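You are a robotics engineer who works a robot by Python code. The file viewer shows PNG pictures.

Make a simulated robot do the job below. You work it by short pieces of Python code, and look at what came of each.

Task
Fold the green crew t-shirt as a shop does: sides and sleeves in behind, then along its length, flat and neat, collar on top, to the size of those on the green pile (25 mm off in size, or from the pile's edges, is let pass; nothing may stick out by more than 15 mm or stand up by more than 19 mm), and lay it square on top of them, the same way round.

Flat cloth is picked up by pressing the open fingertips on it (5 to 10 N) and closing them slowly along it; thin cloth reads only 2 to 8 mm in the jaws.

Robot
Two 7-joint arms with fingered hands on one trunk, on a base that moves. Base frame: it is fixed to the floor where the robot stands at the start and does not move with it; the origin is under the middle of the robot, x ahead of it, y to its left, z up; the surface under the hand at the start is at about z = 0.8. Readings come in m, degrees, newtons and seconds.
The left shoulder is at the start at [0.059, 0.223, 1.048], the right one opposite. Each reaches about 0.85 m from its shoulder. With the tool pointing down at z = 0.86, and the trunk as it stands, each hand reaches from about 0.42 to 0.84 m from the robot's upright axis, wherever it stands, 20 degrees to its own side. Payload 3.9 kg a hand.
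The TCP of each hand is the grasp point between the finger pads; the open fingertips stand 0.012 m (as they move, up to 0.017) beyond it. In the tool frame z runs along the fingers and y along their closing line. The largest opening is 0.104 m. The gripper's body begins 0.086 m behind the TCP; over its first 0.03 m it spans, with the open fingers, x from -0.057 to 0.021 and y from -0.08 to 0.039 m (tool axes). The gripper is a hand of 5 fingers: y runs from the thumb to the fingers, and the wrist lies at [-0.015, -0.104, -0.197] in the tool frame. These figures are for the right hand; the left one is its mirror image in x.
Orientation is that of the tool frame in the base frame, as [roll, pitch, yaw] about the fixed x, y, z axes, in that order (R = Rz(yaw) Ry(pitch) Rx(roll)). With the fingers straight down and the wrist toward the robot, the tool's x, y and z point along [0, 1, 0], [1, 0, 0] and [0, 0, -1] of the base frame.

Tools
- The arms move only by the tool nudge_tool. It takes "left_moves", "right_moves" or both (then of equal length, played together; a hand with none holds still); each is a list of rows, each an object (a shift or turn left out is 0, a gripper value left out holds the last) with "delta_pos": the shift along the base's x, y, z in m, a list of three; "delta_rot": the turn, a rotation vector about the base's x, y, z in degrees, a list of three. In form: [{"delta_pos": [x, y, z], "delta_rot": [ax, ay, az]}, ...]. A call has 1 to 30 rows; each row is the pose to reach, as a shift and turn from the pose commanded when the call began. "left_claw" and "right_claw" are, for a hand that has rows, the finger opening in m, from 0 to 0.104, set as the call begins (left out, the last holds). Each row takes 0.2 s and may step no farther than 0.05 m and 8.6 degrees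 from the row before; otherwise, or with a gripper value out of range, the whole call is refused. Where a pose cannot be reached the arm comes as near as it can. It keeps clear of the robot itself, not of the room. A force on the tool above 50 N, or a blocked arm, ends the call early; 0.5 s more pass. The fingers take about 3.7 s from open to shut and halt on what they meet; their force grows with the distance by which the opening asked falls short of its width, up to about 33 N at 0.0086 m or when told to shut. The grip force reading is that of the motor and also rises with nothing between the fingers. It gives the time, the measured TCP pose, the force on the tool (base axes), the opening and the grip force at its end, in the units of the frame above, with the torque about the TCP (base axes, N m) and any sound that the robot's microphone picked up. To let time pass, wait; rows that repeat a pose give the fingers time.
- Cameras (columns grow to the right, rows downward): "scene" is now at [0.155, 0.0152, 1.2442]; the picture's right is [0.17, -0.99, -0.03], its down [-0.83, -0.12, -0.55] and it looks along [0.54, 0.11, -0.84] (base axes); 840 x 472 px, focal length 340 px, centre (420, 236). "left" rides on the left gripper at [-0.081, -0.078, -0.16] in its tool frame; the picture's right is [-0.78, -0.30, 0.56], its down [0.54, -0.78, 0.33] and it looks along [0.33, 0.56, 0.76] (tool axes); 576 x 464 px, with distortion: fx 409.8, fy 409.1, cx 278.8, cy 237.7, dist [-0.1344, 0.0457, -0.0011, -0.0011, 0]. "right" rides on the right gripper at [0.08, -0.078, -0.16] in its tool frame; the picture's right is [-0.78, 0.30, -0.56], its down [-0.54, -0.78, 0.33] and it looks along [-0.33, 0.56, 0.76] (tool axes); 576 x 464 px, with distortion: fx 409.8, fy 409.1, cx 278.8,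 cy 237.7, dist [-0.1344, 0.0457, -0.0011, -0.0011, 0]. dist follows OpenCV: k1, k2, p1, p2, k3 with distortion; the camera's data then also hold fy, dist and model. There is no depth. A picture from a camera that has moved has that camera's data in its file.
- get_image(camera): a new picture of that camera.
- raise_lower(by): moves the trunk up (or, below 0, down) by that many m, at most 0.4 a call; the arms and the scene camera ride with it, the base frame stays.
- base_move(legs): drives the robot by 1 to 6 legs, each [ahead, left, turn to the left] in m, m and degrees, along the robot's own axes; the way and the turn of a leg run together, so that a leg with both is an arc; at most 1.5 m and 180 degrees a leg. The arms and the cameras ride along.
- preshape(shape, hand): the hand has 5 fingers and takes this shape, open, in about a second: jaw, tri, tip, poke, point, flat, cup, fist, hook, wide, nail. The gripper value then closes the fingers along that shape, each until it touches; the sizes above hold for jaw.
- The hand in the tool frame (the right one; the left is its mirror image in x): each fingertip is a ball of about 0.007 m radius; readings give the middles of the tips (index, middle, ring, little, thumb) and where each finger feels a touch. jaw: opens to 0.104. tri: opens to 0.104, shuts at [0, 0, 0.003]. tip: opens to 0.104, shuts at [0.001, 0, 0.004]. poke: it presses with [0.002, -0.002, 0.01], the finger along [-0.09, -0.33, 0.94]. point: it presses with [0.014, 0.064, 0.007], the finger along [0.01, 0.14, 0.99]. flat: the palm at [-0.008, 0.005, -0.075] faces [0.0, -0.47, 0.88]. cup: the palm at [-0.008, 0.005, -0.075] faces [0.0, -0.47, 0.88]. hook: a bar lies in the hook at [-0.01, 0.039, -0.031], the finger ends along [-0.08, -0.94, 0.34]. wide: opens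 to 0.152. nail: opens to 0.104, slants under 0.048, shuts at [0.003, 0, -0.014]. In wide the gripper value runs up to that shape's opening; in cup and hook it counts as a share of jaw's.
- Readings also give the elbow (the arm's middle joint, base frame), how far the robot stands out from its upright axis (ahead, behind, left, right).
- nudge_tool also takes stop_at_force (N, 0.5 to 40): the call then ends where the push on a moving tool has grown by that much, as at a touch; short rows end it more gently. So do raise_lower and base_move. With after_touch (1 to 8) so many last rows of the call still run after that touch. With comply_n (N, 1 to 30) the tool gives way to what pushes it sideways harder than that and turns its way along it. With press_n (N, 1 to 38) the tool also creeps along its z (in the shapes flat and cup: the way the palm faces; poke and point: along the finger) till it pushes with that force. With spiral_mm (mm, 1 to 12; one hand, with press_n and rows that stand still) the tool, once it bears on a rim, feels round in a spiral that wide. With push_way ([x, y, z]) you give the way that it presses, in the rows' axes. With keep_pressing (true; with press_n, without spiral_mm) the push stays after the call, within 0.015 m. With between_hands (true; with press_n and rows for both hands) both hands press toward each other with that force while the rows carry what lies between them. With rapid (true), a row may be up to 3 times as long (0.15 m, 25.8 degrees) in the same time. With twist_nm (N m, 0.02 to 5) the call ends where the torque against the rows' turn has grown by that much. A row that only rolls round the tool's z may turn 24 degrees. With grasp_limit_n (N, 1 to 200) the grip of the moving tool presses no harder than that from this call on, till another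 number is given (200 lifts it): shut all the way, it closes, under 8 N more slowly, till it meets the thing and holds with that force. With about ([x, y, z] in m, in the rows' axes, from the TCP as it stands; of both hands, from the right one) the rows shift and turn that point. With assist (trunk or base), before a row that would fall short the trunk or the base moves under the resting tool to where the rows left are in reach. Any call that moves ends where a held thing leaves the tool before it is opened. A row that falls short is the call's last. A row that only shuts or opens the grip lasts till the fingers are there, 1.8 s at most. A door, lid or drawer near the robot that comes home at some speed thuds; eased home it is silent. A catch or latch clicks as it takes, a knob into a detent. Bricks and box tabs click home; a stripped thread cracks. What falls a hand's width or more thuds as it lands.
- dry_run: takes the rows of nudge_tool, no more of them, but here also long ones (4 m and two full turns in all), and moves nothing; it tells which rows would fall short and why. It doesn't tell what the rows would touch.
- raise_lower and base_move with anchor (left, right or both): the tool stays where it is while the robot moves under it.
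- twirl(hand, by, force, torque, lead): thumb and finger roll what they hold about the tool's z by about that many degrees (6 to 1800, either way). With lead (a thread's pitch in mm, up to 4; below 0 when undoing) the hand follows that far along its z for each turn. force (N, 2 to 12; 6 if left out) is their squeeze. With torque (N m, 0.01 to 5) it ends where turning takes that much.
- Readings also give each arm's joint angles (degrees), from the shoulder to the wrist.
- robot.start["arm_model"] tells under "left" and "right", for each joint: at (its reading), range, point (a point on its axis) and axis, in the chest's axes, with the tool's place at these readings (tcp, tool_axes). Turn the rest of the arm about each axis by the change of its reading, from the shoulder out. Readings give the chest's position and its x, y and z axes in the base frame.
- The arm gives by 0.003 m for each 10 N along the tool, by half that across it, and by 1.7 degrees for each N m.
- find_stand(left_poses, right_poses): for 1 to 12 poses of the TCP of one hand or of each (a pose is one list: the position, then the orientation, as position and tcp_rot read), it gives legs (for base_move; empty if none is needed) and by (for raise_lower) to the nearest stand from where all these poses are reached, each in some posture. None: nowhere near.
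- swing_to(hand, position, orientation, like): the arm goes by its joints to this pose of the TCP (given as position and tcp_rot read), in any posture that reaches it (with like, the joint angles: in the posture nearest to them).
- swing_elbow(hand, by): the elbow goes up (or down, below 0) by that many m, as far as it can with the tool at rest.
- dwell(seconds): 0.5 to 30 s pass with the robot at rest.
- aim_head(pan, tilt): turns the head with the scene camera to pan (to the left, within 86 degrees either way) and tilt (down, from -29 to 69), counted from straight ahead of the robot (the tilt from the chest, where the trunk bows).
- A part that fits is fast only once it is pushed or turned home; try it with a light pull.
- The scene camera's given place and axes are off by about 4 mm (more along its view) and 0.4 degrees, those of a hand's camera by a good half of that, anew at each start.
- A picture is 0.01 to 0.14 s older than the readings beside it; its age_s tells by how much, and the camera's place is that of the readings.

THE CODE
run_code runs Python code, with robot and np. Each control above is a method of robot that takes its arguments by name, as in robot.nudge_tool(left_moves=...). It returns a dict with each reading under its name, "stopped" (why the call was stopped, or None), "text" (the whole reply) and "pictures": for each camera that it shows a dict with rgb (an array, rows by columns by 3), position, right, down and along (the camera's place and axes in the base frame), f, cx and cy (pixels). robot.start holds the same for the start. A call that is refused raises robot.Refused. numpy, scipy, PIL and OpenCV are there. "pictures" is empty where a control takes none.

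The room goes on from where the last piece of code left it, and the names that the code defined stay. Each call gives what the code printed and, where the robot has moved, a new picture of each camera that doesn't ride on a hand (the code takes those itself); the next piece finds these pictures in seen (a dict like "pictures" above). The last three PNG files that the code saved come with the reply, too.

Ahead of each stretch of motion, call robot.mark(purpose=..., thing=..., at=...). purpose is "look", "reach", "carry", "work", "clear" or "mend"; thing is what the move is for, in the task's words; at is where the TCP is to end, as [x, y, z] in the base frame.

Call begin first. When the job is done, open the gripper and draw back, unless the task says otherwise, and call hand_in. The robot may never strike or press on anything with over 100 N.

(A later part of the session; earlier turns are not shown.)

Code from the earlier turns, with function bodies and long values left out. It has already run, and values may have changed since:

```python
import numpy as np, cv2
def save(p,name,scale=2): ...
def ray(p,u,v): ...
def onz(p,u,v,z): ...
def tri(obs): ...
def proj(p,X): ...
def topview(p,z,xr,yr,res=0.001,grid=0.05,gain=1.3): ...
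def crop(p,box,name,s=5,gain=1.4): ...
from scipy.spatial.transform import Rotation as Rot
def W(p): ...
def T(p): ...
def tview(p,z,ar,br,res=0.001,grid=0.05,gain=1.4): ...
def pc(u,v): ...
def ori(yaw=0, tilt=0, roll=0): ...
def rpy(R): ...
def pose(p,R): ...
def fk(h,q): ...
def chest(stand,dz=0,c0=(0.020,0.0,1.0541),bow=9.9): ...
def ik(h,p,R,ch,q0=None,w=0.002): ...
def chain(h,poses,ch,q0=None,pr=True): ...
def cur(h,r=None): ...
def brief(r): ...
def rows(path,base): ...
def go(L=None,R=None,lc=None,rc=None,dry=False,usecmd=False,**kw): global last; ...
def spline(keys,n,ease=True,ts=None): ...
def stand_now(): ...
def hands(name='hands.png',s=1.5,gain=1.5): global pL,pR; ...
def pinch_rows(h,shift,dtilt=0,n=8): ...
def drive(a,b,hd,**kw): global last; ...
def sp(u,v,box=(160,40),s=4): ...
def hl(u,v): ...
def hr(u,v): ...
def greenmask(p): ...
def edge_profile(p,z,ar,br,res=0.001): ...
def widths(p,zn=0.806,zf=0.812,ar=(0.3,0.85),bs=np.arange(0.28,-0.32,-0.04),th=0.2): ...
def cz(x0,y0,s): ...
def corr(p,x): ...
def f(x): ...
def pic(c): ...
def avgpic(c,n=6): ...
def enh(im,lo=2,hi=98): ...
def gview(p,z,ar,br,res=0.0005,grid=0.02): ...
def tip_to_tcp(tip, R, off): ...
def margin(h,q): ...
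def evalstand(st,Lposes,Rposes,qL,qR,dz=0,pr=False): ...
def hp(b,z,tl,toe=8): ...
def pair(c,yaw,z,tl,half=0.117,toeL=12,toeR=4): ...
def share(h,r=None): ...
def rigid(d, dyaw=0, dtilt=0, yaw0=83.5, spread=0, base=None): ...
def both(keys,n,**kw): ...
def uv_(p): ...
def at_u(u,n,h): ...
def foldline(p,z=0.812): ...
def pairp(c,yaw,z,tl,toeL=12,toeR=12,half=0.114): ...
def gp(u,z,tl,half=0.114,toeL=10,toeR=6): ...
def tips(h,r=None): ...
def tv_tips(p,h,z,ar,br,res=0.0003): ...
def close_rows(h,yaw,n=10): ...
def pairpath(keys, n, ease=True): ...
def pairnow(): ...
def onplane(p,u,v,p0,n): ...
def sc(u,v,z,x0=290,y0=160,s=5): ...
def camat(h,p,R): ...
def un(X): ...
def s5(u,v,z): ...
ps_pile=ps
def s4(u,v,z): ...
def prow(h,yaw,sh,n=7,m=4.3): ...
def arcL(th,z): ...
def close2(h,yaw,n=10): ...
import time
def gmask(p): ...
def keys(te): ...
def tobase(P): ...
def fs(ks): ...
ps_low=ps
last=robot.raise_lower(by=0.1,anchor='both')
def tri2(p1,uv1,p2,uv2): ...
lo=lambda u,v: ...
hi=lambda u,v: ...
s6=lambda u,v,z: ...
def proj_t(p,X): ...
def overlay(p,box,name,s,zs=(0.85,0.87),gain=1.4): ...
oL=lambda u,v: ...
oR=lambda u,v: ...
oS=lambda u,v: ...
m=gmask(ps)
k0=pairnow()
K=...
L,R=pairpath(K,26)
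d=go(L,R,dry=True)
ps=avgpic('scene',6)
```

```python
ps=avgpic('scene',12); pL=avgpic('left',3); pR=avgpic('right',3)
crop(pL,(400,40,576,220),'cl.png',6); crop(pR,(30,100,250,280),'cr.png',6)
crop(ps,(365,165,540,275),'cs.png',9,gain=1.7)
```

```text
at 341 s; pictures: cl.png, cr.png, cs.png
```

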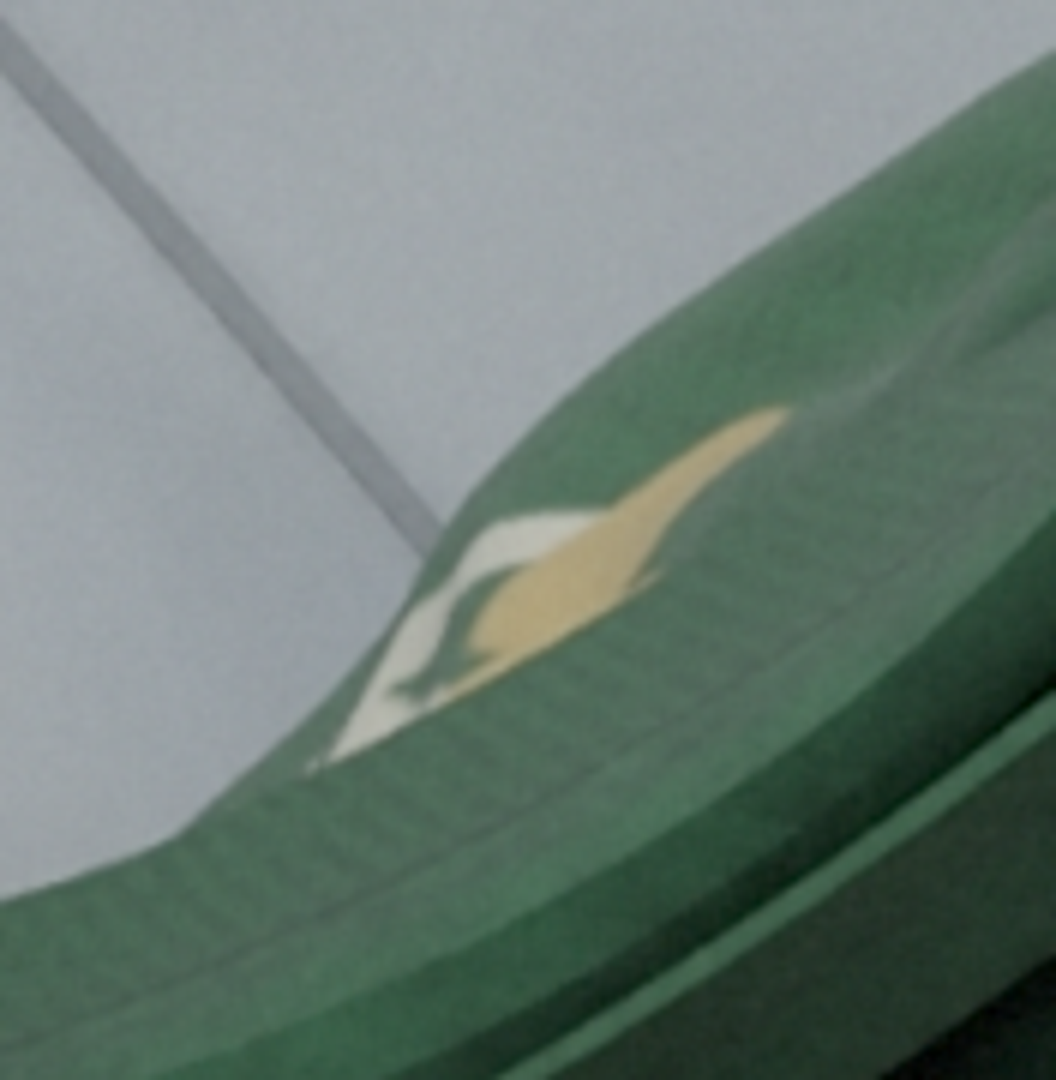

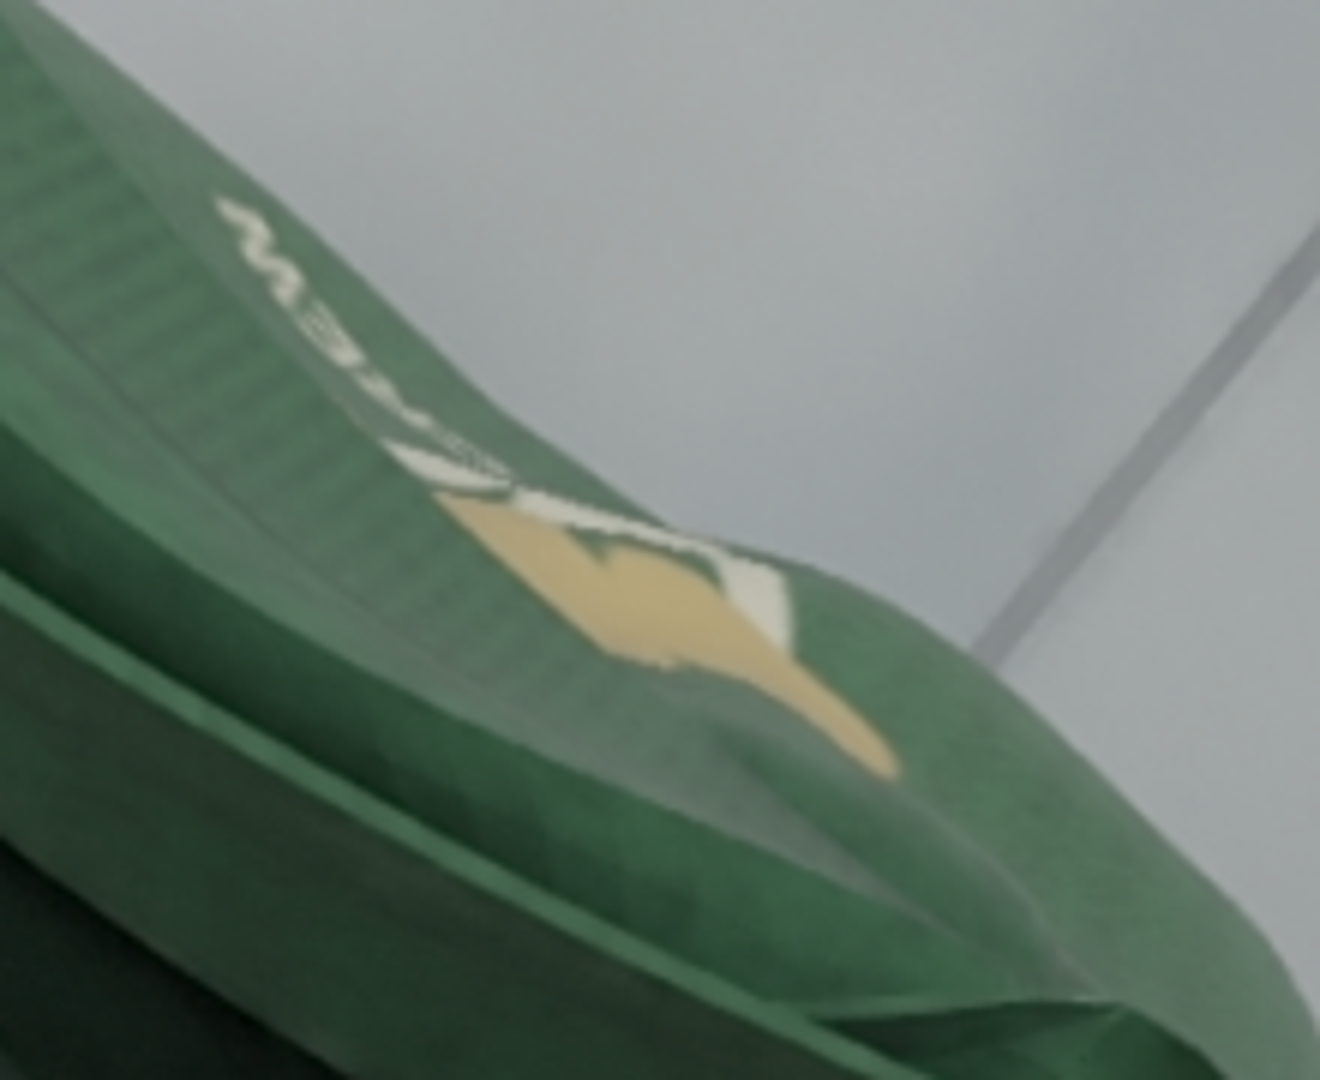

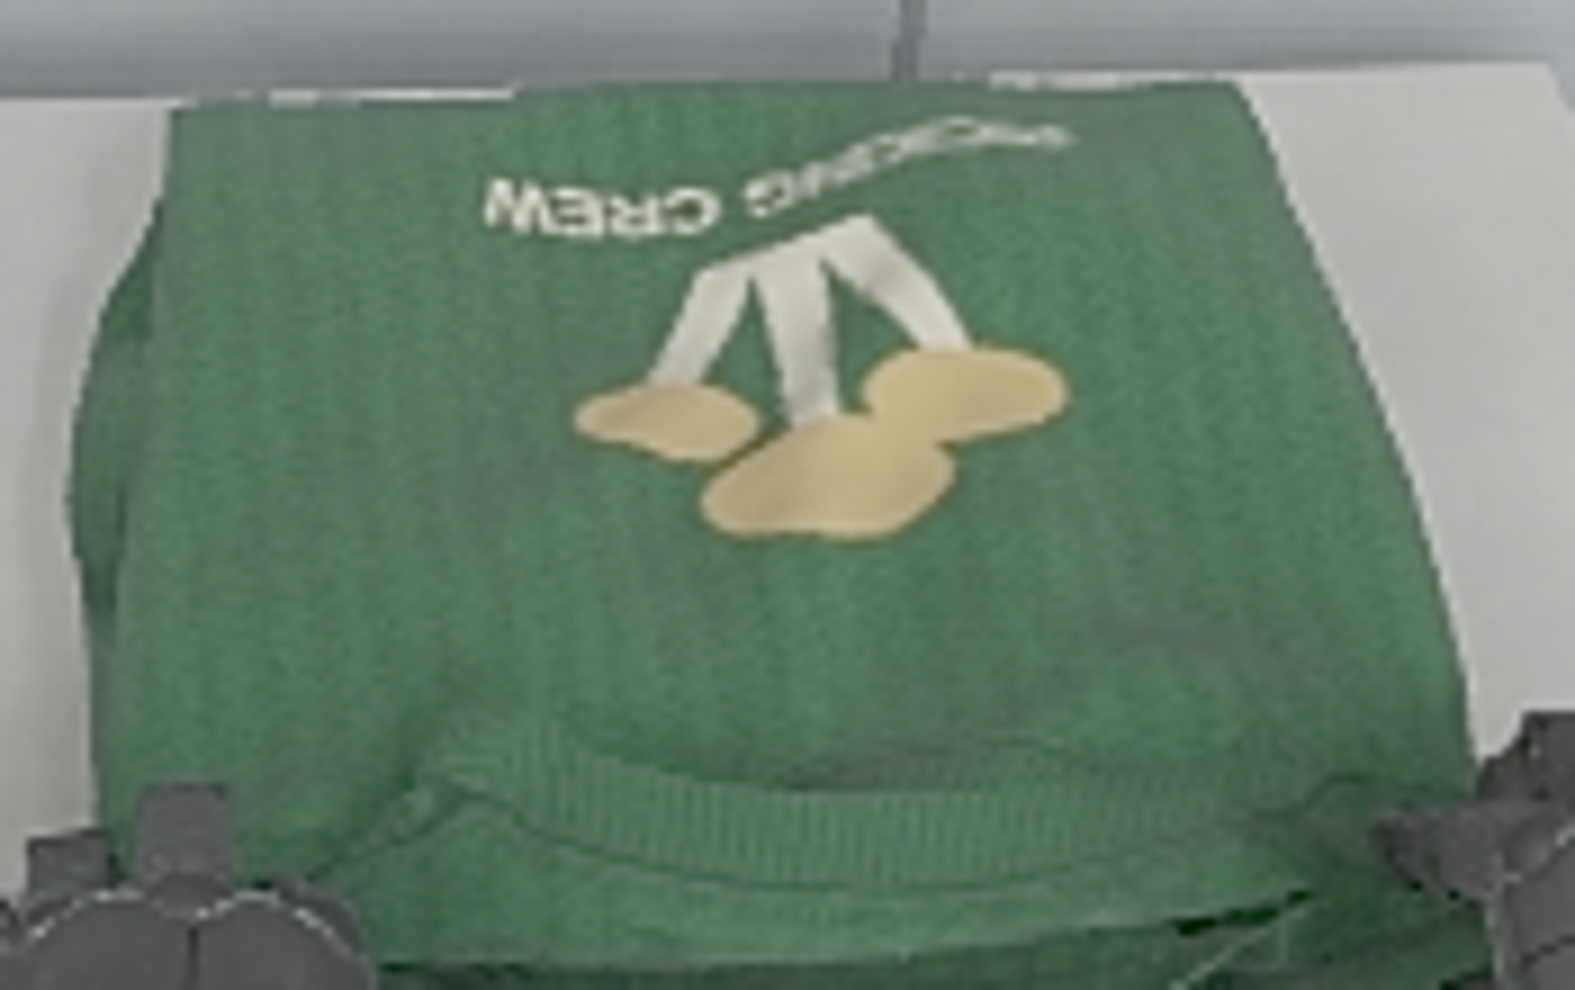

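```python
oL=lambda u,v:(pL,400+u/6-0.42,40+v/6-0.42); oR=lambda u,v:(pR,30+u/6-0.42,100+v/6-0.42); oS=lambda u,v:(ps,365+u/9-0.44,165+v/9-0.44)
F={'VtipR':[oS(868,214),oL(412,605),oR(715,545)],'VtipL':[oS(700,270),oR(512,490)],'blobR':[oS(1070,392),oL(792,410),oR(900,778)],'stemR':[oS(972,347),oL(610,512),oR(795,655)],'W':[oS(486,225),oR(218,200)],'blobRl':[oS(862,395),oL(468,645),oR(608,555)]}
for k,o in F.items():
    X,res=tri(o); print(k,T(X).round(4),np.round(res,4))
# silhouettes of the hump in the hand cameras
for a in (0.75,0.78,0.81):
    print(a,'L',[onplane(*oL(u,v),[a,0,0],np.array([1.,0,0]))[1:].round(3).tolist() for u,v in ((185,830),(380,640),(480,480),(620,350),(800,220),(1050,55))])
    print(a,'R',[onplane(*oR(u,v),[a,0,0],np.array([1.,0,0]))[1:].round(3).tolist() for u,v in ((20,0),(270,190),(490,400),(670,525),(850,583),(1000,670),(1250,920))])
s9=lambda u,v,z: T(onz(*oS(u,v),z)).round(3)
print('left low',[s9(u,v,0.868)[:2].tolist() for u,v in ((160,210),(100,320),(68,480),(85,620))])
print('left top',[s9(u,v,0.88)[:2].tolist() for u,v in ((172,108),(158,260),(135,480),(112,620),(95,800))])
print('right top',[s9(u,v,0.88)[:2].tolist() for u,v in ((1243,85),(1310,250),(1400,460),(1465,680),(1476,780))])
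```

```text
VtipR [ 0.7671 -0.6952  0.8934] [0.0009 0.0007 0.0011]
VtipL [ 0.7689 -0.6609  0.878 ] [0.0051 0.0051]
blobR [ 0.7105 -0.7367  0.8859] [0.0007 0.0009 0.0003]
stemR [ 0.7229 -0.7153  0.8894] [0.0005 0.0009 0.0004]
W [ 0.775  -0.6036  0.886 ] [0. 0.]
blobRl [ 0.7099 -0.6888  0.8867] [0.0003 0.0015 0.0014]
0.75 L [[-0.648, 0.89], [-0.686, 0.894], [-0.71, 0.903], [-0.736, 0.904], [-0.764, 0.902], [-0.801, 0.898]]
0.75 R [[-0.573, 0.892], [-0.616, 0.893], [-0.658, 0.889], [-0.689, 0.891], [-0.714, 0.901], [-0.74, 0.905], [-0.793, 0.899]]
0.78 L [[-0.649, 0.888], [-0.69, 0.892], [-0.716, 0.902], [-0.744, 0.904], [-0.775, 0.902], [-0.815, 0.897]]
0.78 R [[-0.561, 0.891], [-0.607, 0.892], [-0.653, 0.888], [-0.686, 0.89], [-0.714, 0.9], [-0.741, 0.905], [-0.798, 0.898]]
0.81 L [[-0.65, 0.887], [-0.694, 0.891], [-0.722, 0.901], [-0.752, 0.903], [-0.785, 0.901], [-0.828, 0.896]]
0.81 R [[-0.548, 0.889], [-0.598, 0.89], [-0.647, 0.886], [-0.683, 0.888], [-0.713, 0.9], [-0.742, 0.904], [-0.804, 0.897]]
left low [[0.806, -0.521], [0.763, -0.508], [0.706, -0.504], [0.661, -0.511]]
left top [[0.833, -0.524], [0.771, -0.523], [0.693, -0.521], [0.649, -0.518], [0.597, -0.518]]
right top [[0.835, -0.804], [0.767, -0.807], [0.691, -0.811], [0.623, -0.809], [0.594, -0.804]]
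at 341 s; pictures: none, as the robot has not moved
```

```python
robot.mark(purpose='clear',thing='green crew t-shirt',at=list(W(np.array([0.475,-0.67,0.93]))))
P={}
for h in ('left','right'):
    p,Rm=cur(h); y=T(Rm[:,1])
    q=p+0.010*y
    keys=[(p+0.010*y*f,Rm) for f in (0.1,0.3,0.55,0.8,1.0)]
    keys+=[(q+np.array(d),Rm) for d in ((-0.006,0,-0.001),(-0.018,0,-0.003),(-0.034,0,-0.004),(-0.052,0,-0.001),(-0.068,0,0.008),(-0.078,0,0.02),(-0.082,0,0.03))]
    P[h]=keys
d=go(P['left'],P['right'],dry=True)
if 'short' not in d['text']: go(P['left'],P['right'],lc=0.034,rc=0.034)
ps=avgpic('scene',6)
overlay(ps,(330,140,600,350),'o.png',6,zs=(0.872,))
hands()
```

```text
every row is in reach
left fingertips at the last pose, as now bent (base frame): [[0.575, -0.46, 0.933], [0.572, -0.442, 0.934], [0.562, -0.426, 0.933], [0.55, -0.414, 0.943], [0.563, -0.454, 0.921]]
right fingertips at the last pose, as now bent (base frame): [[0.628, -0.674, 0.933], [0.632, -0.693, 0.931], [0.632, -0.71, 0.933], [0.627, -0.726, 0.944], [0.618, -0.684, 0.92]]
t 344.5 stopped None
  left [ 0.4709 -0.5519  0.9317] yaw,tilt,roll [-8.  55.4  9. ] F [0.2 0.4 0.5] w 0.0347 gf 0.0 q [  39   26  -92  132  -58 -101   73]
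  right [ 0.4834 -0.7882  0.9319] yaw,tilt,roll [13.2 55.4 -8.8] F [0.7 0.1 1. ] w 0.0351 gf 0.2 q [ 40  66 -86 139 -56 -70  99]
  | left joints allow a turn about the tool's z of: [250.0, -80.0]
  | right joints allow a turn about the tool's z of: [130.0, -60.0]
at 345 s; pictures: scene, o.png, hands.png
```

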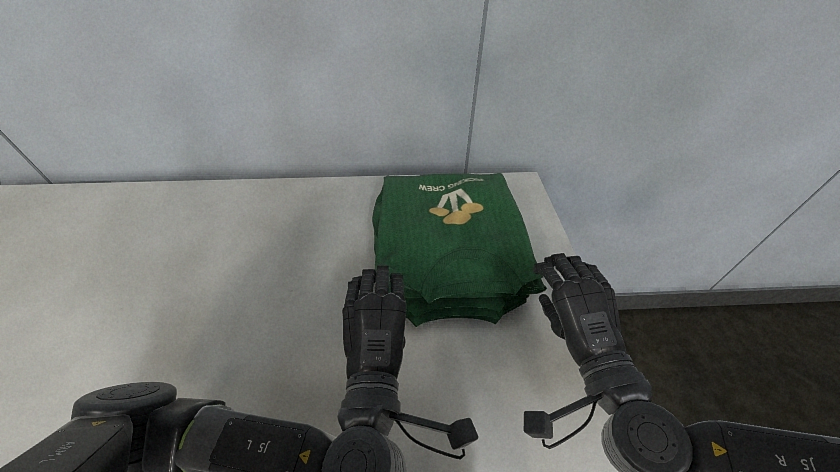

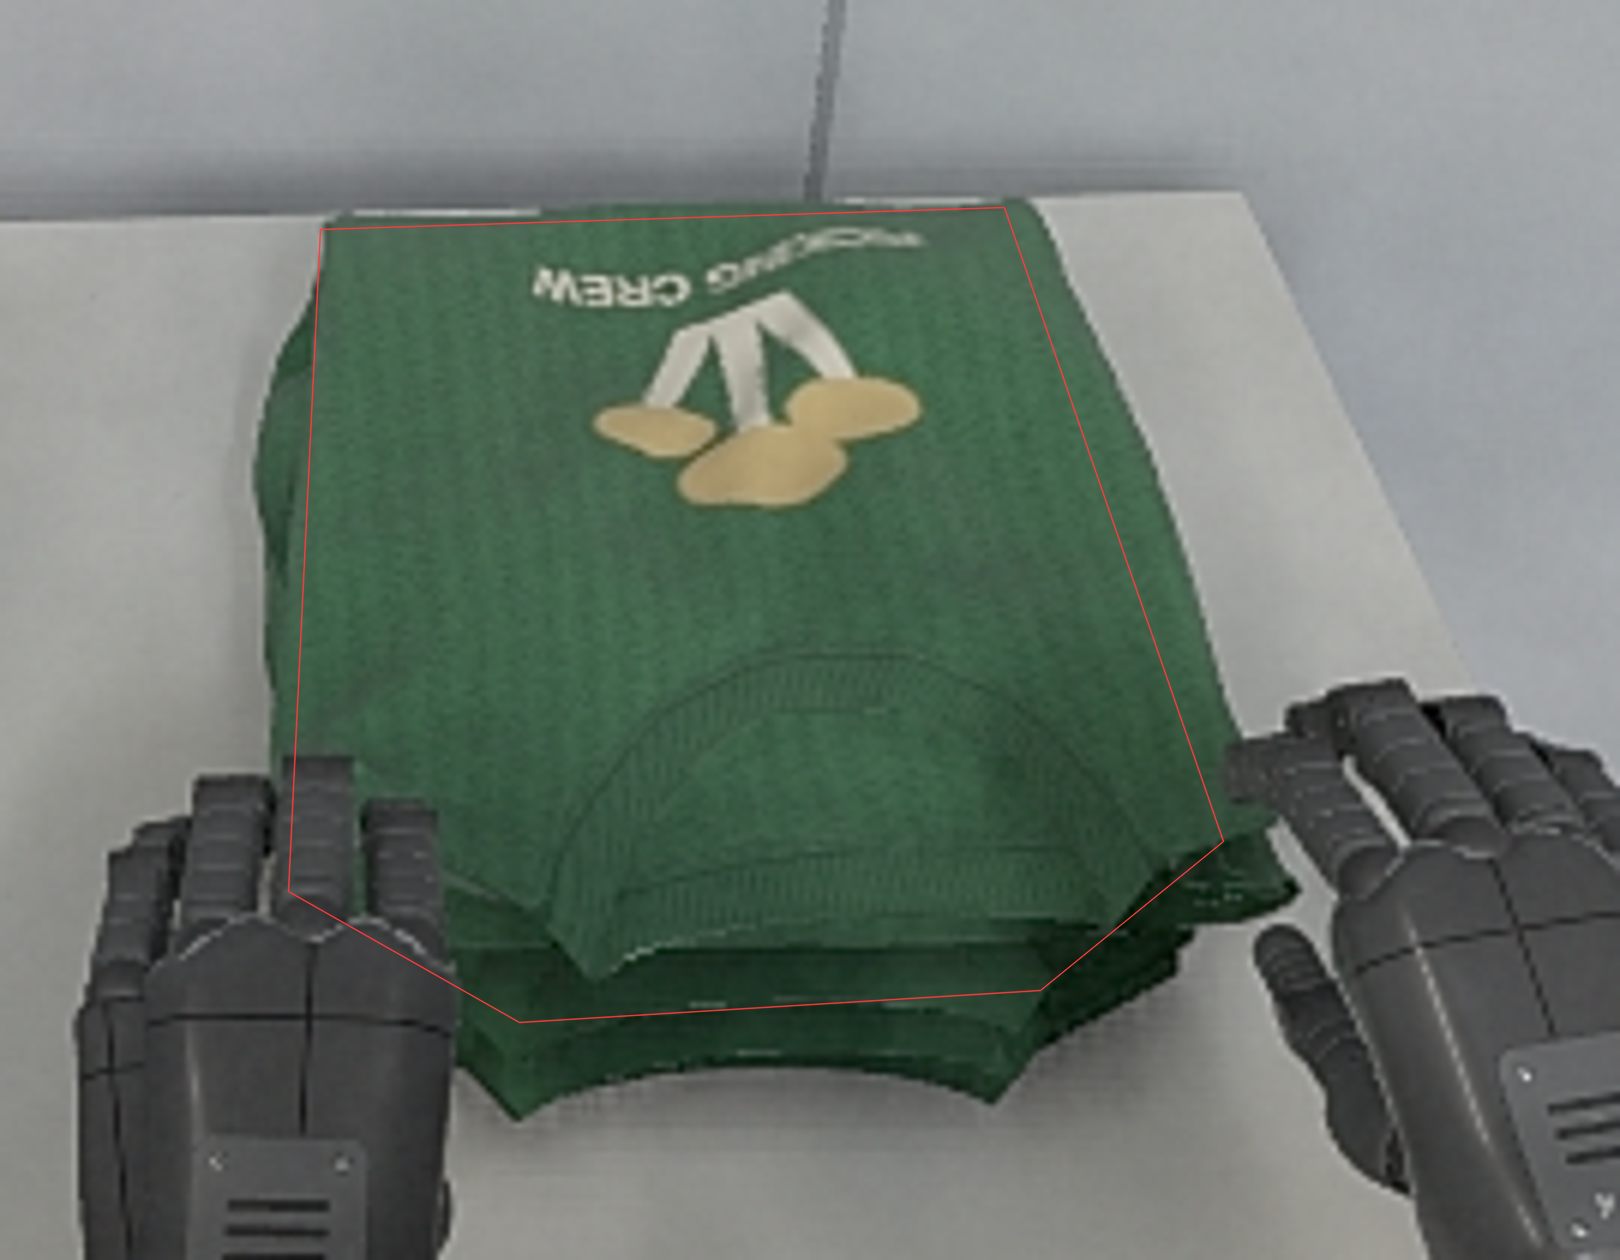

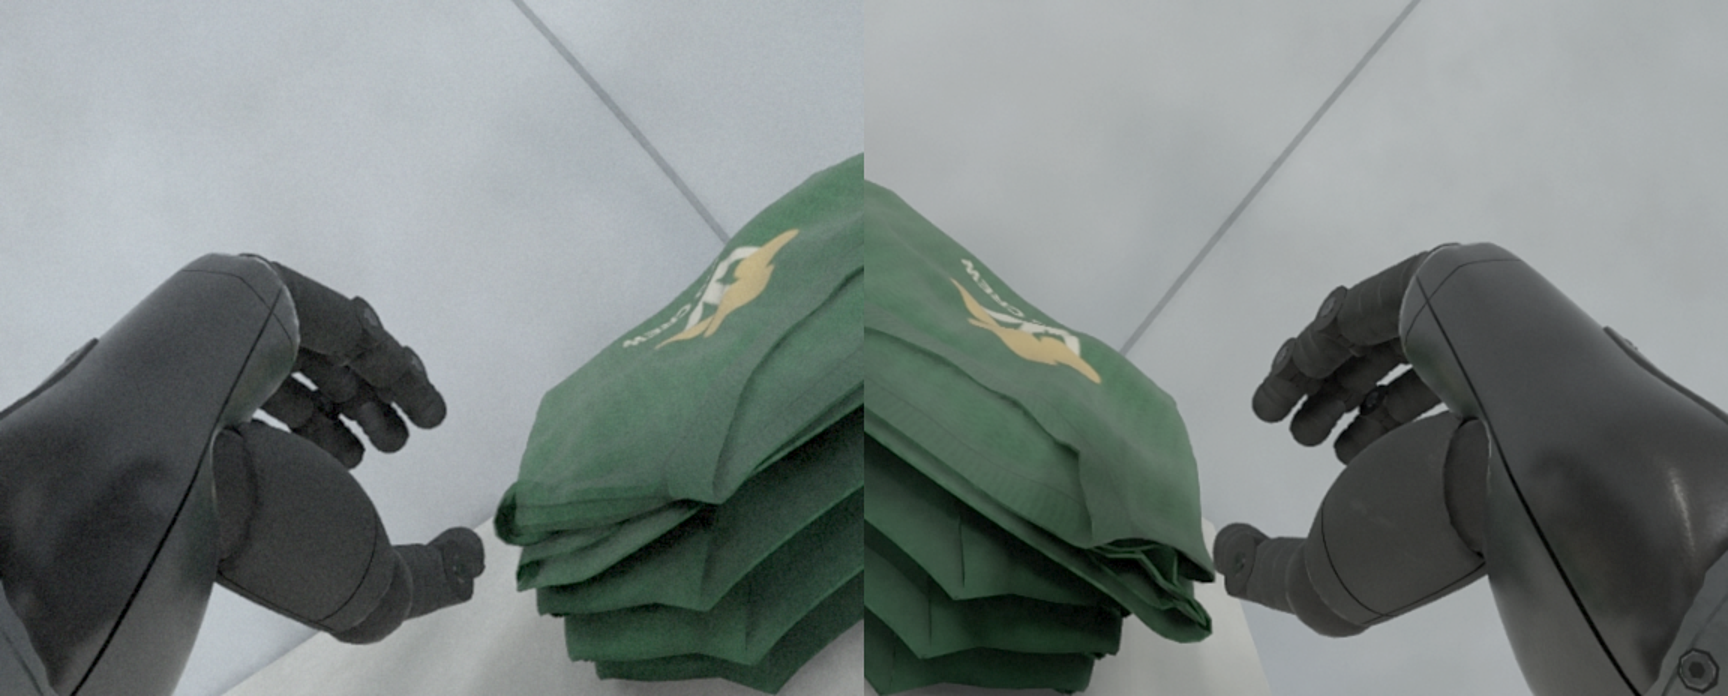

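```python
ps=avgpic('scene',12); pL=avgpic('left',4); pR=avgpic('right',4)
crop(pL,(310,80,576,464),'cl.png',4,gain=1.8); crop(pR,(0,90,270,464),'cr.png',4,gain=1.8)
crop(ps,(360,160,560,335),'cs.png',8,gain=1.8)
```

```text
at 345 s; pictures: cl.png, cr.png, cs.png
```

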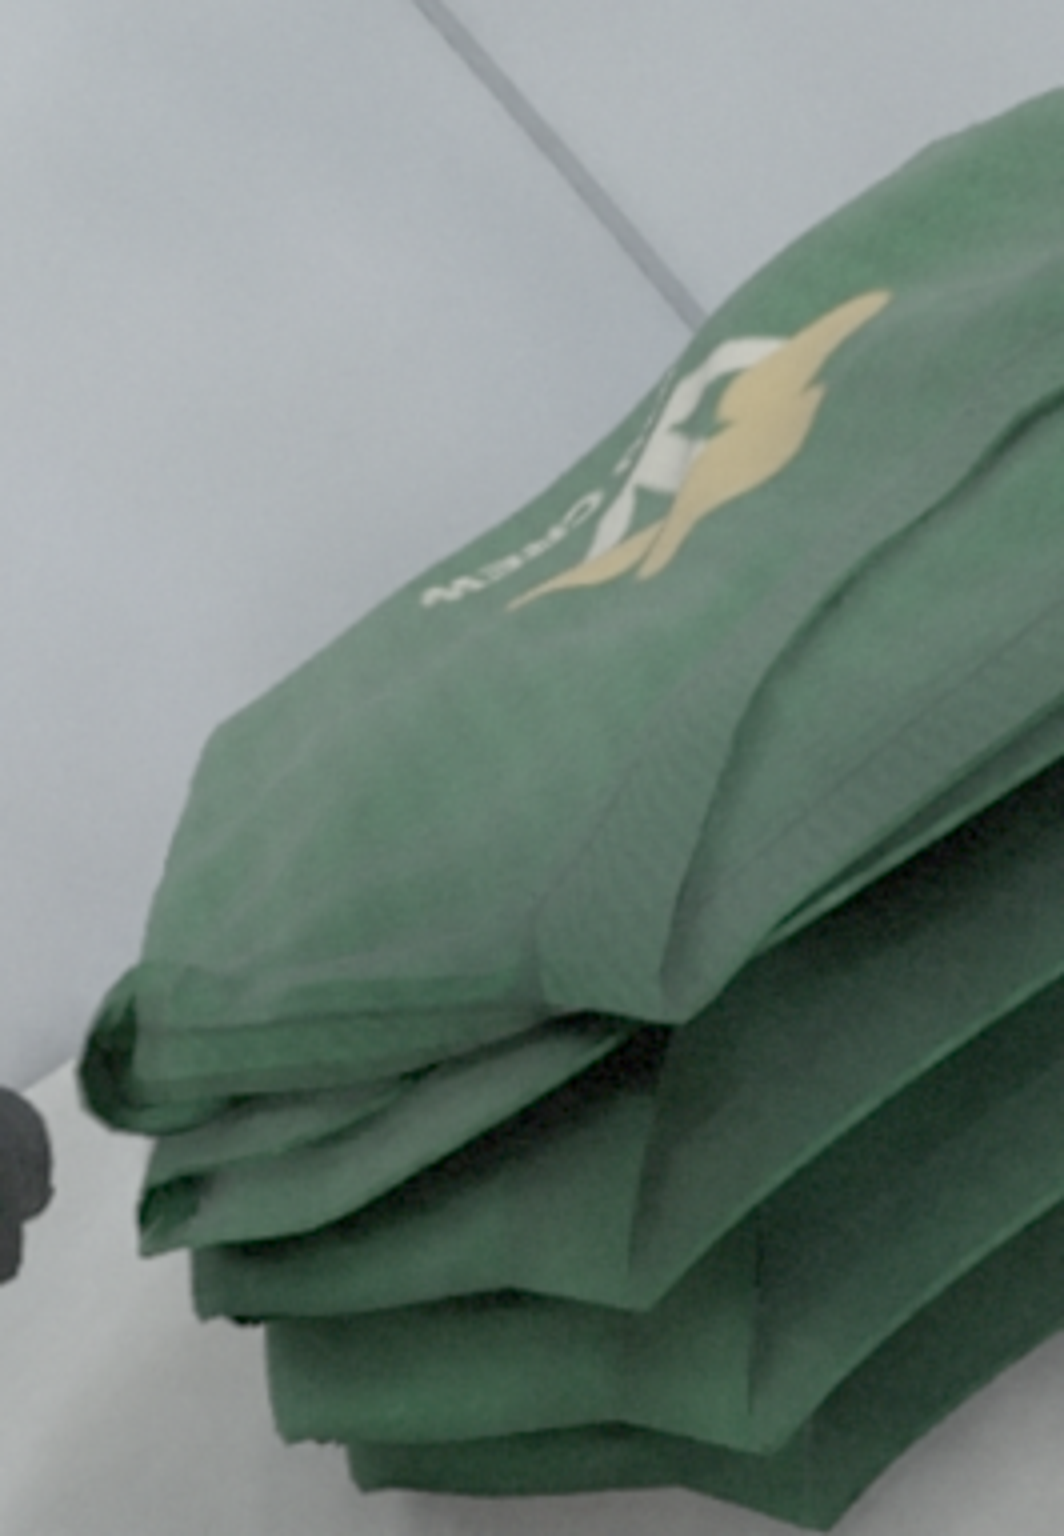

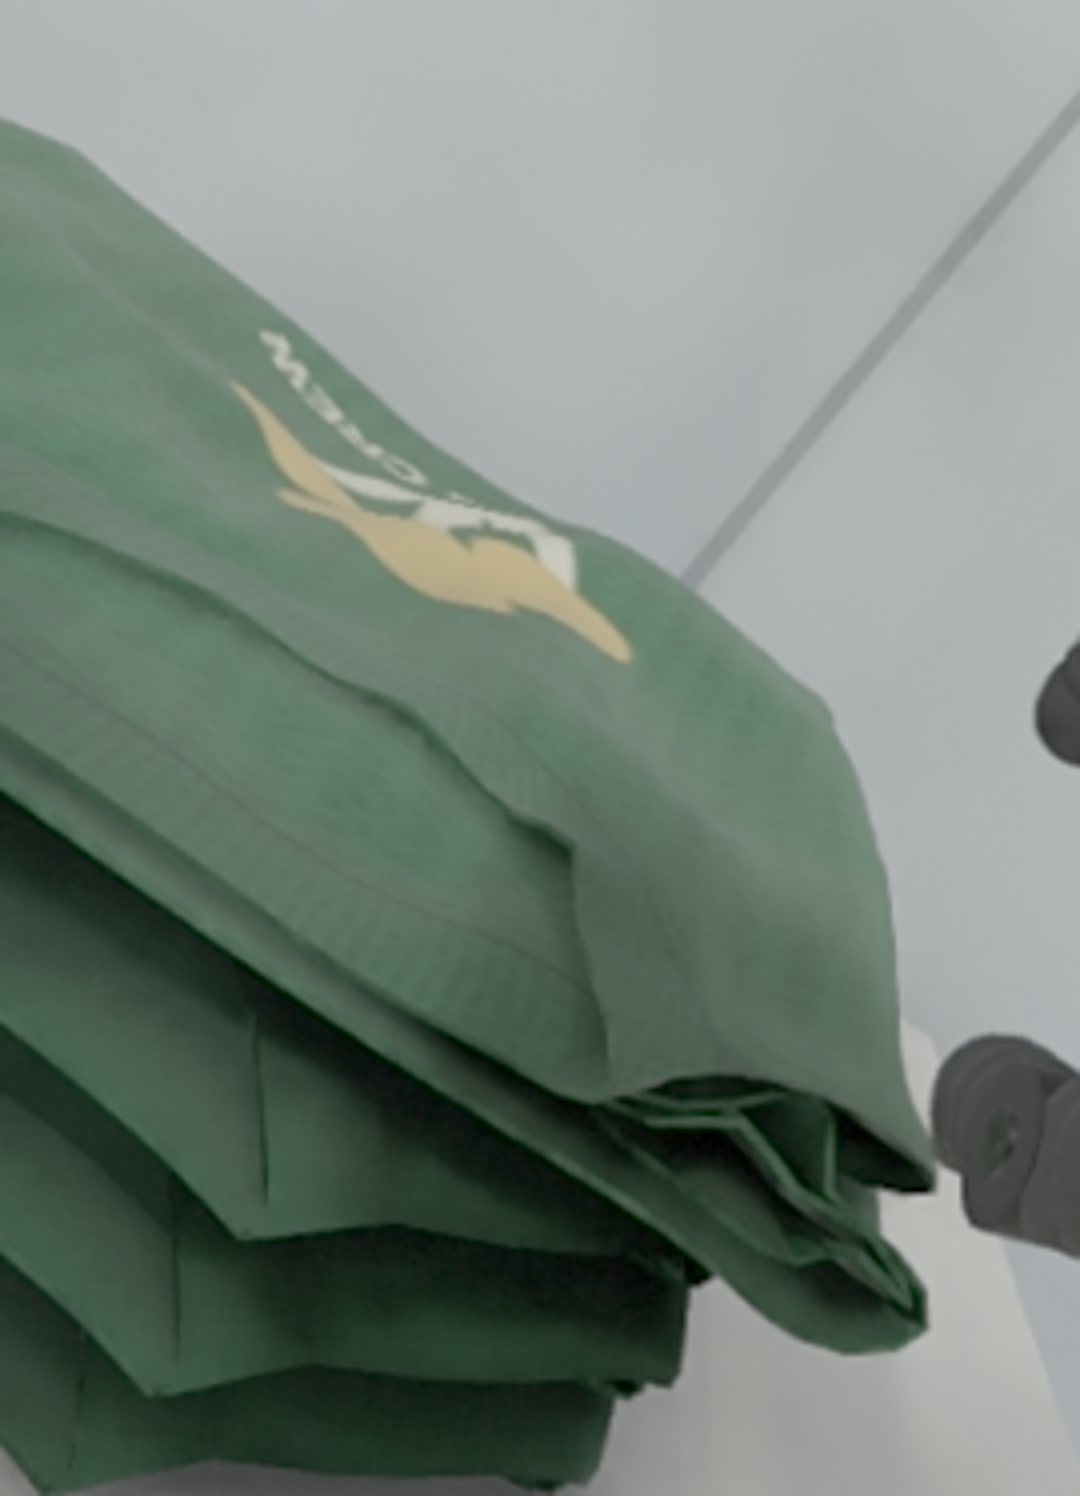

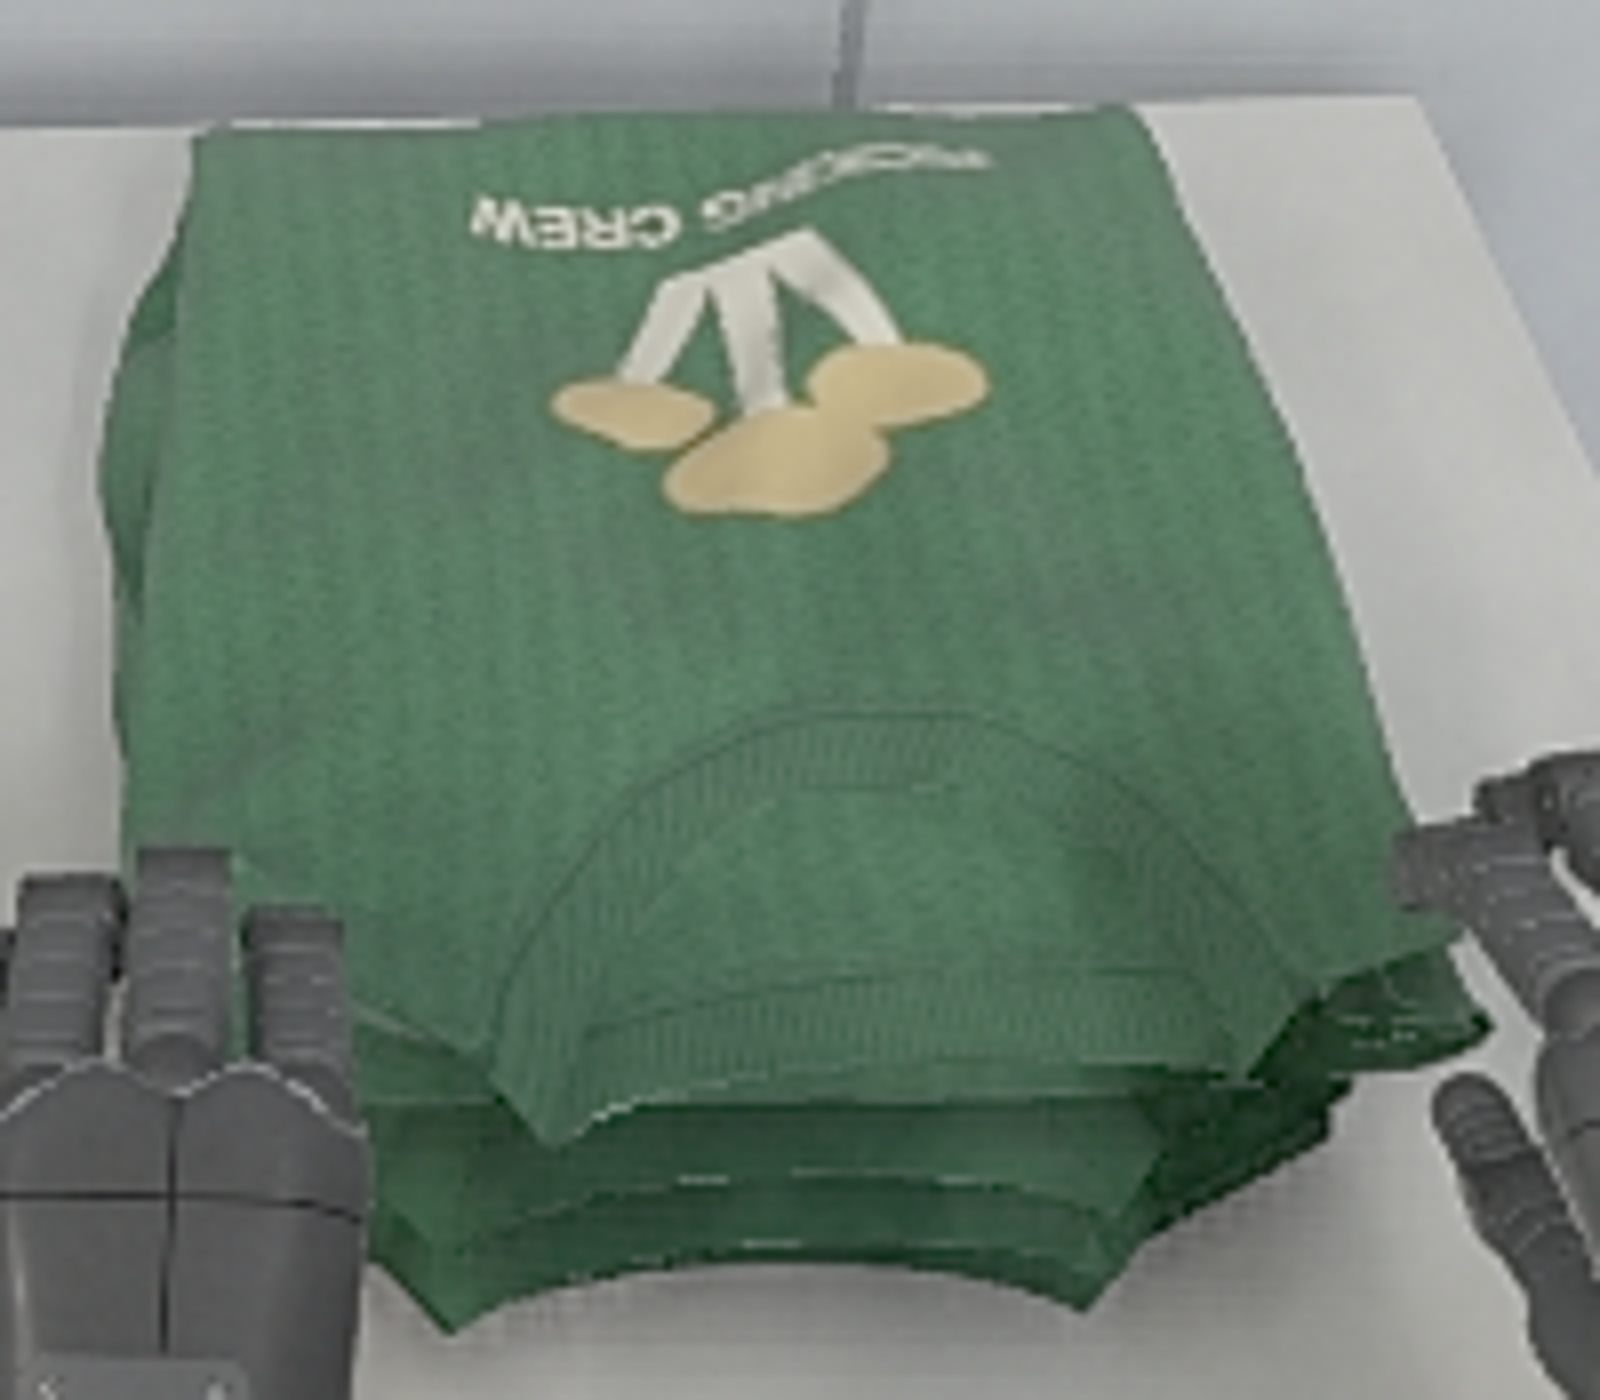

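```python
oL=lambda u,v:(pL,310+u/4-0.375,80+v/4-0.375); oR=lambda u,v:(pR,u/4-0.375,90+v/4-0.375); oS=lambda u,v:(ps,360+u/8-0.44,160+v/8-0.44)
F={'hemR':[oS(1494,1025),oR(928,1330)],'shR':[oS(1464,935),oR(935,1188)],'colR':[oS(1240,1082),oR(600,1103)],'colL':[oS(552,1148),oL(682,1022)],'colLbase':[oS(492,1085),oL(545,1000)],'colRbase':[oS(1310,995),oR(720,1075)],
'FL':[oS(205,130),oL(218,728),oR(75,150)],'FR':[oS(1125,105),oL(932,145),oR(822,700)],'pileCL':[oS(443,1258),oL(645,1310)],'pileCR':[oS(1125,1220),oR(245,1240)],
'W':[oS(474,228),oL(420,602),oR(262,336)],'blobL':[oS(552,405),oL(505,610),oR(232,380)],'blobR':[oS(990,385),oL(890,293),oR(630,660)],'blobNl':[oS(664,482),oL(640,578),oR(277,492)],'VtipR':[oS(808,228),oL(680,385),oR(540,515)],'VtipL':[oS(662,285),oL(632,484),oR(425,495)]}
for k,o in F.items():
    X,res=tri(o); print(k,T(X).round(4),np.round(res,4))
A=lambda o,a: onplane(*o,[a,0,0],np.array([1.,0,0])).round(4)
for a in (0.52,0.535,0.55): print(a,'hemL',A(oL(140,1255),a),'shL outer',A(oL(78,1075),a),'shL top',A(oL(140,962),a),'pile shL',A(oL(198,1320),a),'pile shR',A(oR(705,1275),a))
for a in (0.74,0.77,0.80):
    print(a,'L',[A(oL(u,v),a)[1:].tolist() for u,v in ((360,620),(520,515),(640,410),(720,310),(800,240),(932,145),(1050,92))])
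    print(a,'R',[A(oR(u,v),a)[1:].tolist() for u,v in ((75,150),(280,310),(420,430),(540,510),(620,545),(700,595),(822,700))])
```

```text
hemR [ 0.5239 -0.8245  0.8606] [0.0011 0.0011]
shR [ 0.5386 -0.8175  0.8745] [0.0005 0.0005]
colR [ 0.5053 -0.7614  0.8695] [0.0009 0.0009]
colL [ 0.4981 -0.6129  0.8618] [0.0003 0.0003]
colLbase [ 0.509  -0.6001  0.8698] [0.0001 0.0001]
colRbase [ 0.5225 -0.7772  0.8761] [0.001 0.001]
FL [ 0.8174 -0.5249  0.8893] [0.0047 0.0009 0.0047]
FR [ 0.8179 -0.7941  0.8954] [0.002  0.0015 0.0004]
pileCL [ 0.4861 -0.5893  0.8385] [0.0004 0.0004]
pileCR [ 0.4908 -0.7375  0.8376] [0.0009 0.0009]
W [ 0.7803 -0.6036  0.8852] [0.0008 0.0018 0.0014]
blobL [ 0.7114 -0.6222  0.881 ] [0.0006 0.0008 0.0003]
blobR [ 0.7111 -0.7365  0.8857] [0.0009 0.0012 0.0003]
blobNl [ 0.6917 -0.6506  0.871 ] [0.0006 0.0007 0.0008]
VtipR [ 0.7682 -0.6944  0.8928] [0.0011 0.0014 0.0008]
VtipL [ 0.7649 -0.6635  0.8783] [0.0077 0.0039 0.0039]
0.52 hemL [ 0.52   -0.5263  0.8658] shL outer [ 0.52   -0.537   0.8942] shL top [ 0.52   -0.5558  0.9028] pile shL [ 0.52   -0.5269  0.8524] pile shR [ 0.52   -0.7922  0.8515]
0.535 hemL [ 0.535  -0.5192  0.8602] shL outer [ 0.535  -0.5307  0.8905] shL top [ 0.535  -0.5507  0.8997] pile shL [ 0.535  -0.5199  0.8459] pile shR [ 0.535  -0.7967  0.8448]
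0.55 hemL [ 0.55   -0.5121  0.8547] shL outer [ 0.55   -0.5243  0.8868] shL top [ 0.55   -0.5455  0.8966] pile shL [ 0.55   -0.5129  0.8394] pile shR [ 0.55   -0.8013  0.8381]
0.74 L [[-0.5896, 0.8976], [-0.6389, 0.894], [-0.6785, 0.8965], [-0.7087, 0.904], [-0.7339, 0.9053], [-0.7715, 0.9035], [-0.7995, 0.8959]]
0.74 R [[-0.5505, 0.8971], [-0.6137, 0.8975], [-0.6592, 0.8954], [-0.6954, 0.898], [-0.7169, 0.9036], [-0.7412, 0.906], [-0.784, 0.9036]]
0.77 L [[-0.5867, 0.8941], [-0.6393, 0.8902], [-0.6815, 0.8929], [-0.7139, 0.9009], [-0.7407, 0.9024], [-0.7808, 0.9004], [-0.8107, 0.8923]]
0.77 R [[-0.5387, 0.8935], [-0.6061, 0.8939], [-0.6548, 0.8917], [-0.6934, 0.8945], [-0.7164, 0.9004], [-0.7424, 0.903], [-0.7881, 0.9005]]
0.8 L [[-0.5838, 0.8906], [-0.6397, 0.8865], [-0.6846, 0.8894], [-0.719, 0.8978], [-0.7475, 0.8994], [-0.7902, 0.8973], [-0.8219, 0.8887]]
0.8 R [[-0.5268, 0.89], [-0.5986, 0.8903], [-0.6503, 0.8879], [-0.6914, 0.891], [-0.7159, 0.8973], [-0.7435, 0.9001], [-0.7921, 0.8973]]
at 345 s; pictures: none, as the robot has not moved
```

```python
def moved(p,s0,s1):
    q=dict(p); Rz=Rot.from_euler('z',s1[2]-s0[2],degrees=True).as_matrix()
    q['position']=W(Rz@(T(p['position'])-np.array([s0[0],s0[1],0]))+np.array([s1[0],s1[1],0]))
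    for k in ('right','down','along'): q[k]=W(Rz@T(p[k]))
    return q
p2=moved(ps_pile,(0.084,-0.587,-2.7),(0.0874,-0.581,-2.5)); print(T(p2['position']))
p2=dict(ps_low); p2['position']=W(np.array([0.2446,-0.588,1.244]))
p1=moved(p2,(0.0874,-0.581,-2.5),(0.0111,-0.2227,-0.2))
FF=dict(FL=((1134,186),(752,227)),FR=((1396,186),(1024,218)),SR=((1589,407),(1119,467)),SL=((1226,404),(738,487)),CL=((1337,459),(832,540)),CR=((1525,450),(1045,527)),VL=((1273,238),(878,282)),VR=((1318,236),(924,279)),bR=((1390,274),(975,319)),bL=((1258,270),(835,321)),tL=((1212,222),(813,268)),tR=((1363,223),(975,261)))
for k,(a,b) in FF.items():
    X,res=tri([(p1,a[0]/2-0.25,a[1]/2-0.25),(p2,b[0]/2-0.25,b[1]/2-0.25)]); print(k,T(X).round(4),np.round(res,4))
# hem edge: plane through the scene camera and the hem line
o,d1=ray(*oS(370,1105)); _,d2=ray(*oS(1130,1098)); n=T(np.cross(d1,d2))
for uv in ((140,1255),(230,1243),(330,1222),(480,1125),(620,1035)): print('hemL',onplane(*oL(*uv),T(o),n).round(4))
for uv in ((0,790),(300,1000),(600,1190),(780,1328),(850,1353)): print('hemR',onplane(*oR(*uv),T(o),n).round(4))
print(tips('left').round(4)); print(tips('right').round(4)); print(last['left_fingertips'],last['right_fingertips'])
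```

```text
[ 0.2476 -0.5818  1.2437]
FL [ 0.8284 -0.5221  0.8562] [0.0008 0.0008]
FR [ 0.8199 -0.7828  0.8647] [0.0023 0.0023]
SR [ 0.5278 -0.7968  0.8557] [0.0026 0.0026]
SL [ 0.5308 -0.5241  0.8463] [0.0019 0.0019]
CL [ 0.4823 -0.5909  0.8443] [0.0012 0.0012]
CR [ 0.4921 -0.7389  0.8416] [0.0007 0.0007]
VL [ 0.7488 -0.6391  0.8503] [0.001 0.001]
VR [ 0.7478 -0.6805  0.8534] [0.001 0.001]
bR [ 0.6847 -0.7166  0.8589] [0.0021 0.0021]
bL [ 0.6875 -0.5985  0.8588] [0.001 0.001]
tL [ 0.7613 -0.5805  0.8582] [0.0003 0.0003]
tR [ 0.7646 -0.7286  0.8581] [0.002 0.002]
hemL [ 0.5043 -0.5337  0.8716]
hemL [ 0.5087 -0.5437  0.8646]
hemL [ 0.5129 -0.5559  0.8579]
hemL [ 0.5117 -0.582   0.859 ]
hemL [ 0.5109 -0.6046  0.8594]
hemR [ 0.5115 -0.6801  0.8563]
hemR [ 0.5104 -0.7247  0.8568]
hemR [ 0.5081 -0.77    0.8588]
hemR [ 0.5098 -0.8021  0.8553]
hemR [ 0.5075 -0.8115  0.8586]
[[ 0.4871 -0.5599  0.9485]
 [ 0.4877 -0.5434  0.9508]
 [ 0.4857 -0.5268  0.9549]
 [ 0.4768 -0.5127  0.9644]
 [ 0.4591 -0.5497  0.9096]]
[[ 0.4991 -0.7794  0.949 ]
 [ 0.5009 -0.7961  0.9505]
 [ 0.4993 -0.8119  0.9536]
 [ 0.4908 -0.8271  0.9648]
 [ 0.4717 -0.7913  0.9096]]
[[-0.0063, 0.0235, 0.0036], [0.0104, 0.0245, 0.0035], [0.0272, 0.0254, 0.0002], [0.042, 0.0271, -0.0119], [0.0001, -0.025, 0.0027]] [[0.0057, 0.0239, 0.0037], [-0.0112, 0.024, 0.0038], [-0.027, 0.0236, 0.0001], [-0.0421, 0.0262, -0.0137], [0.0001, -0.0252, 0.0028]]
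at 345 s; pictures: none, as the robot has not moved
```

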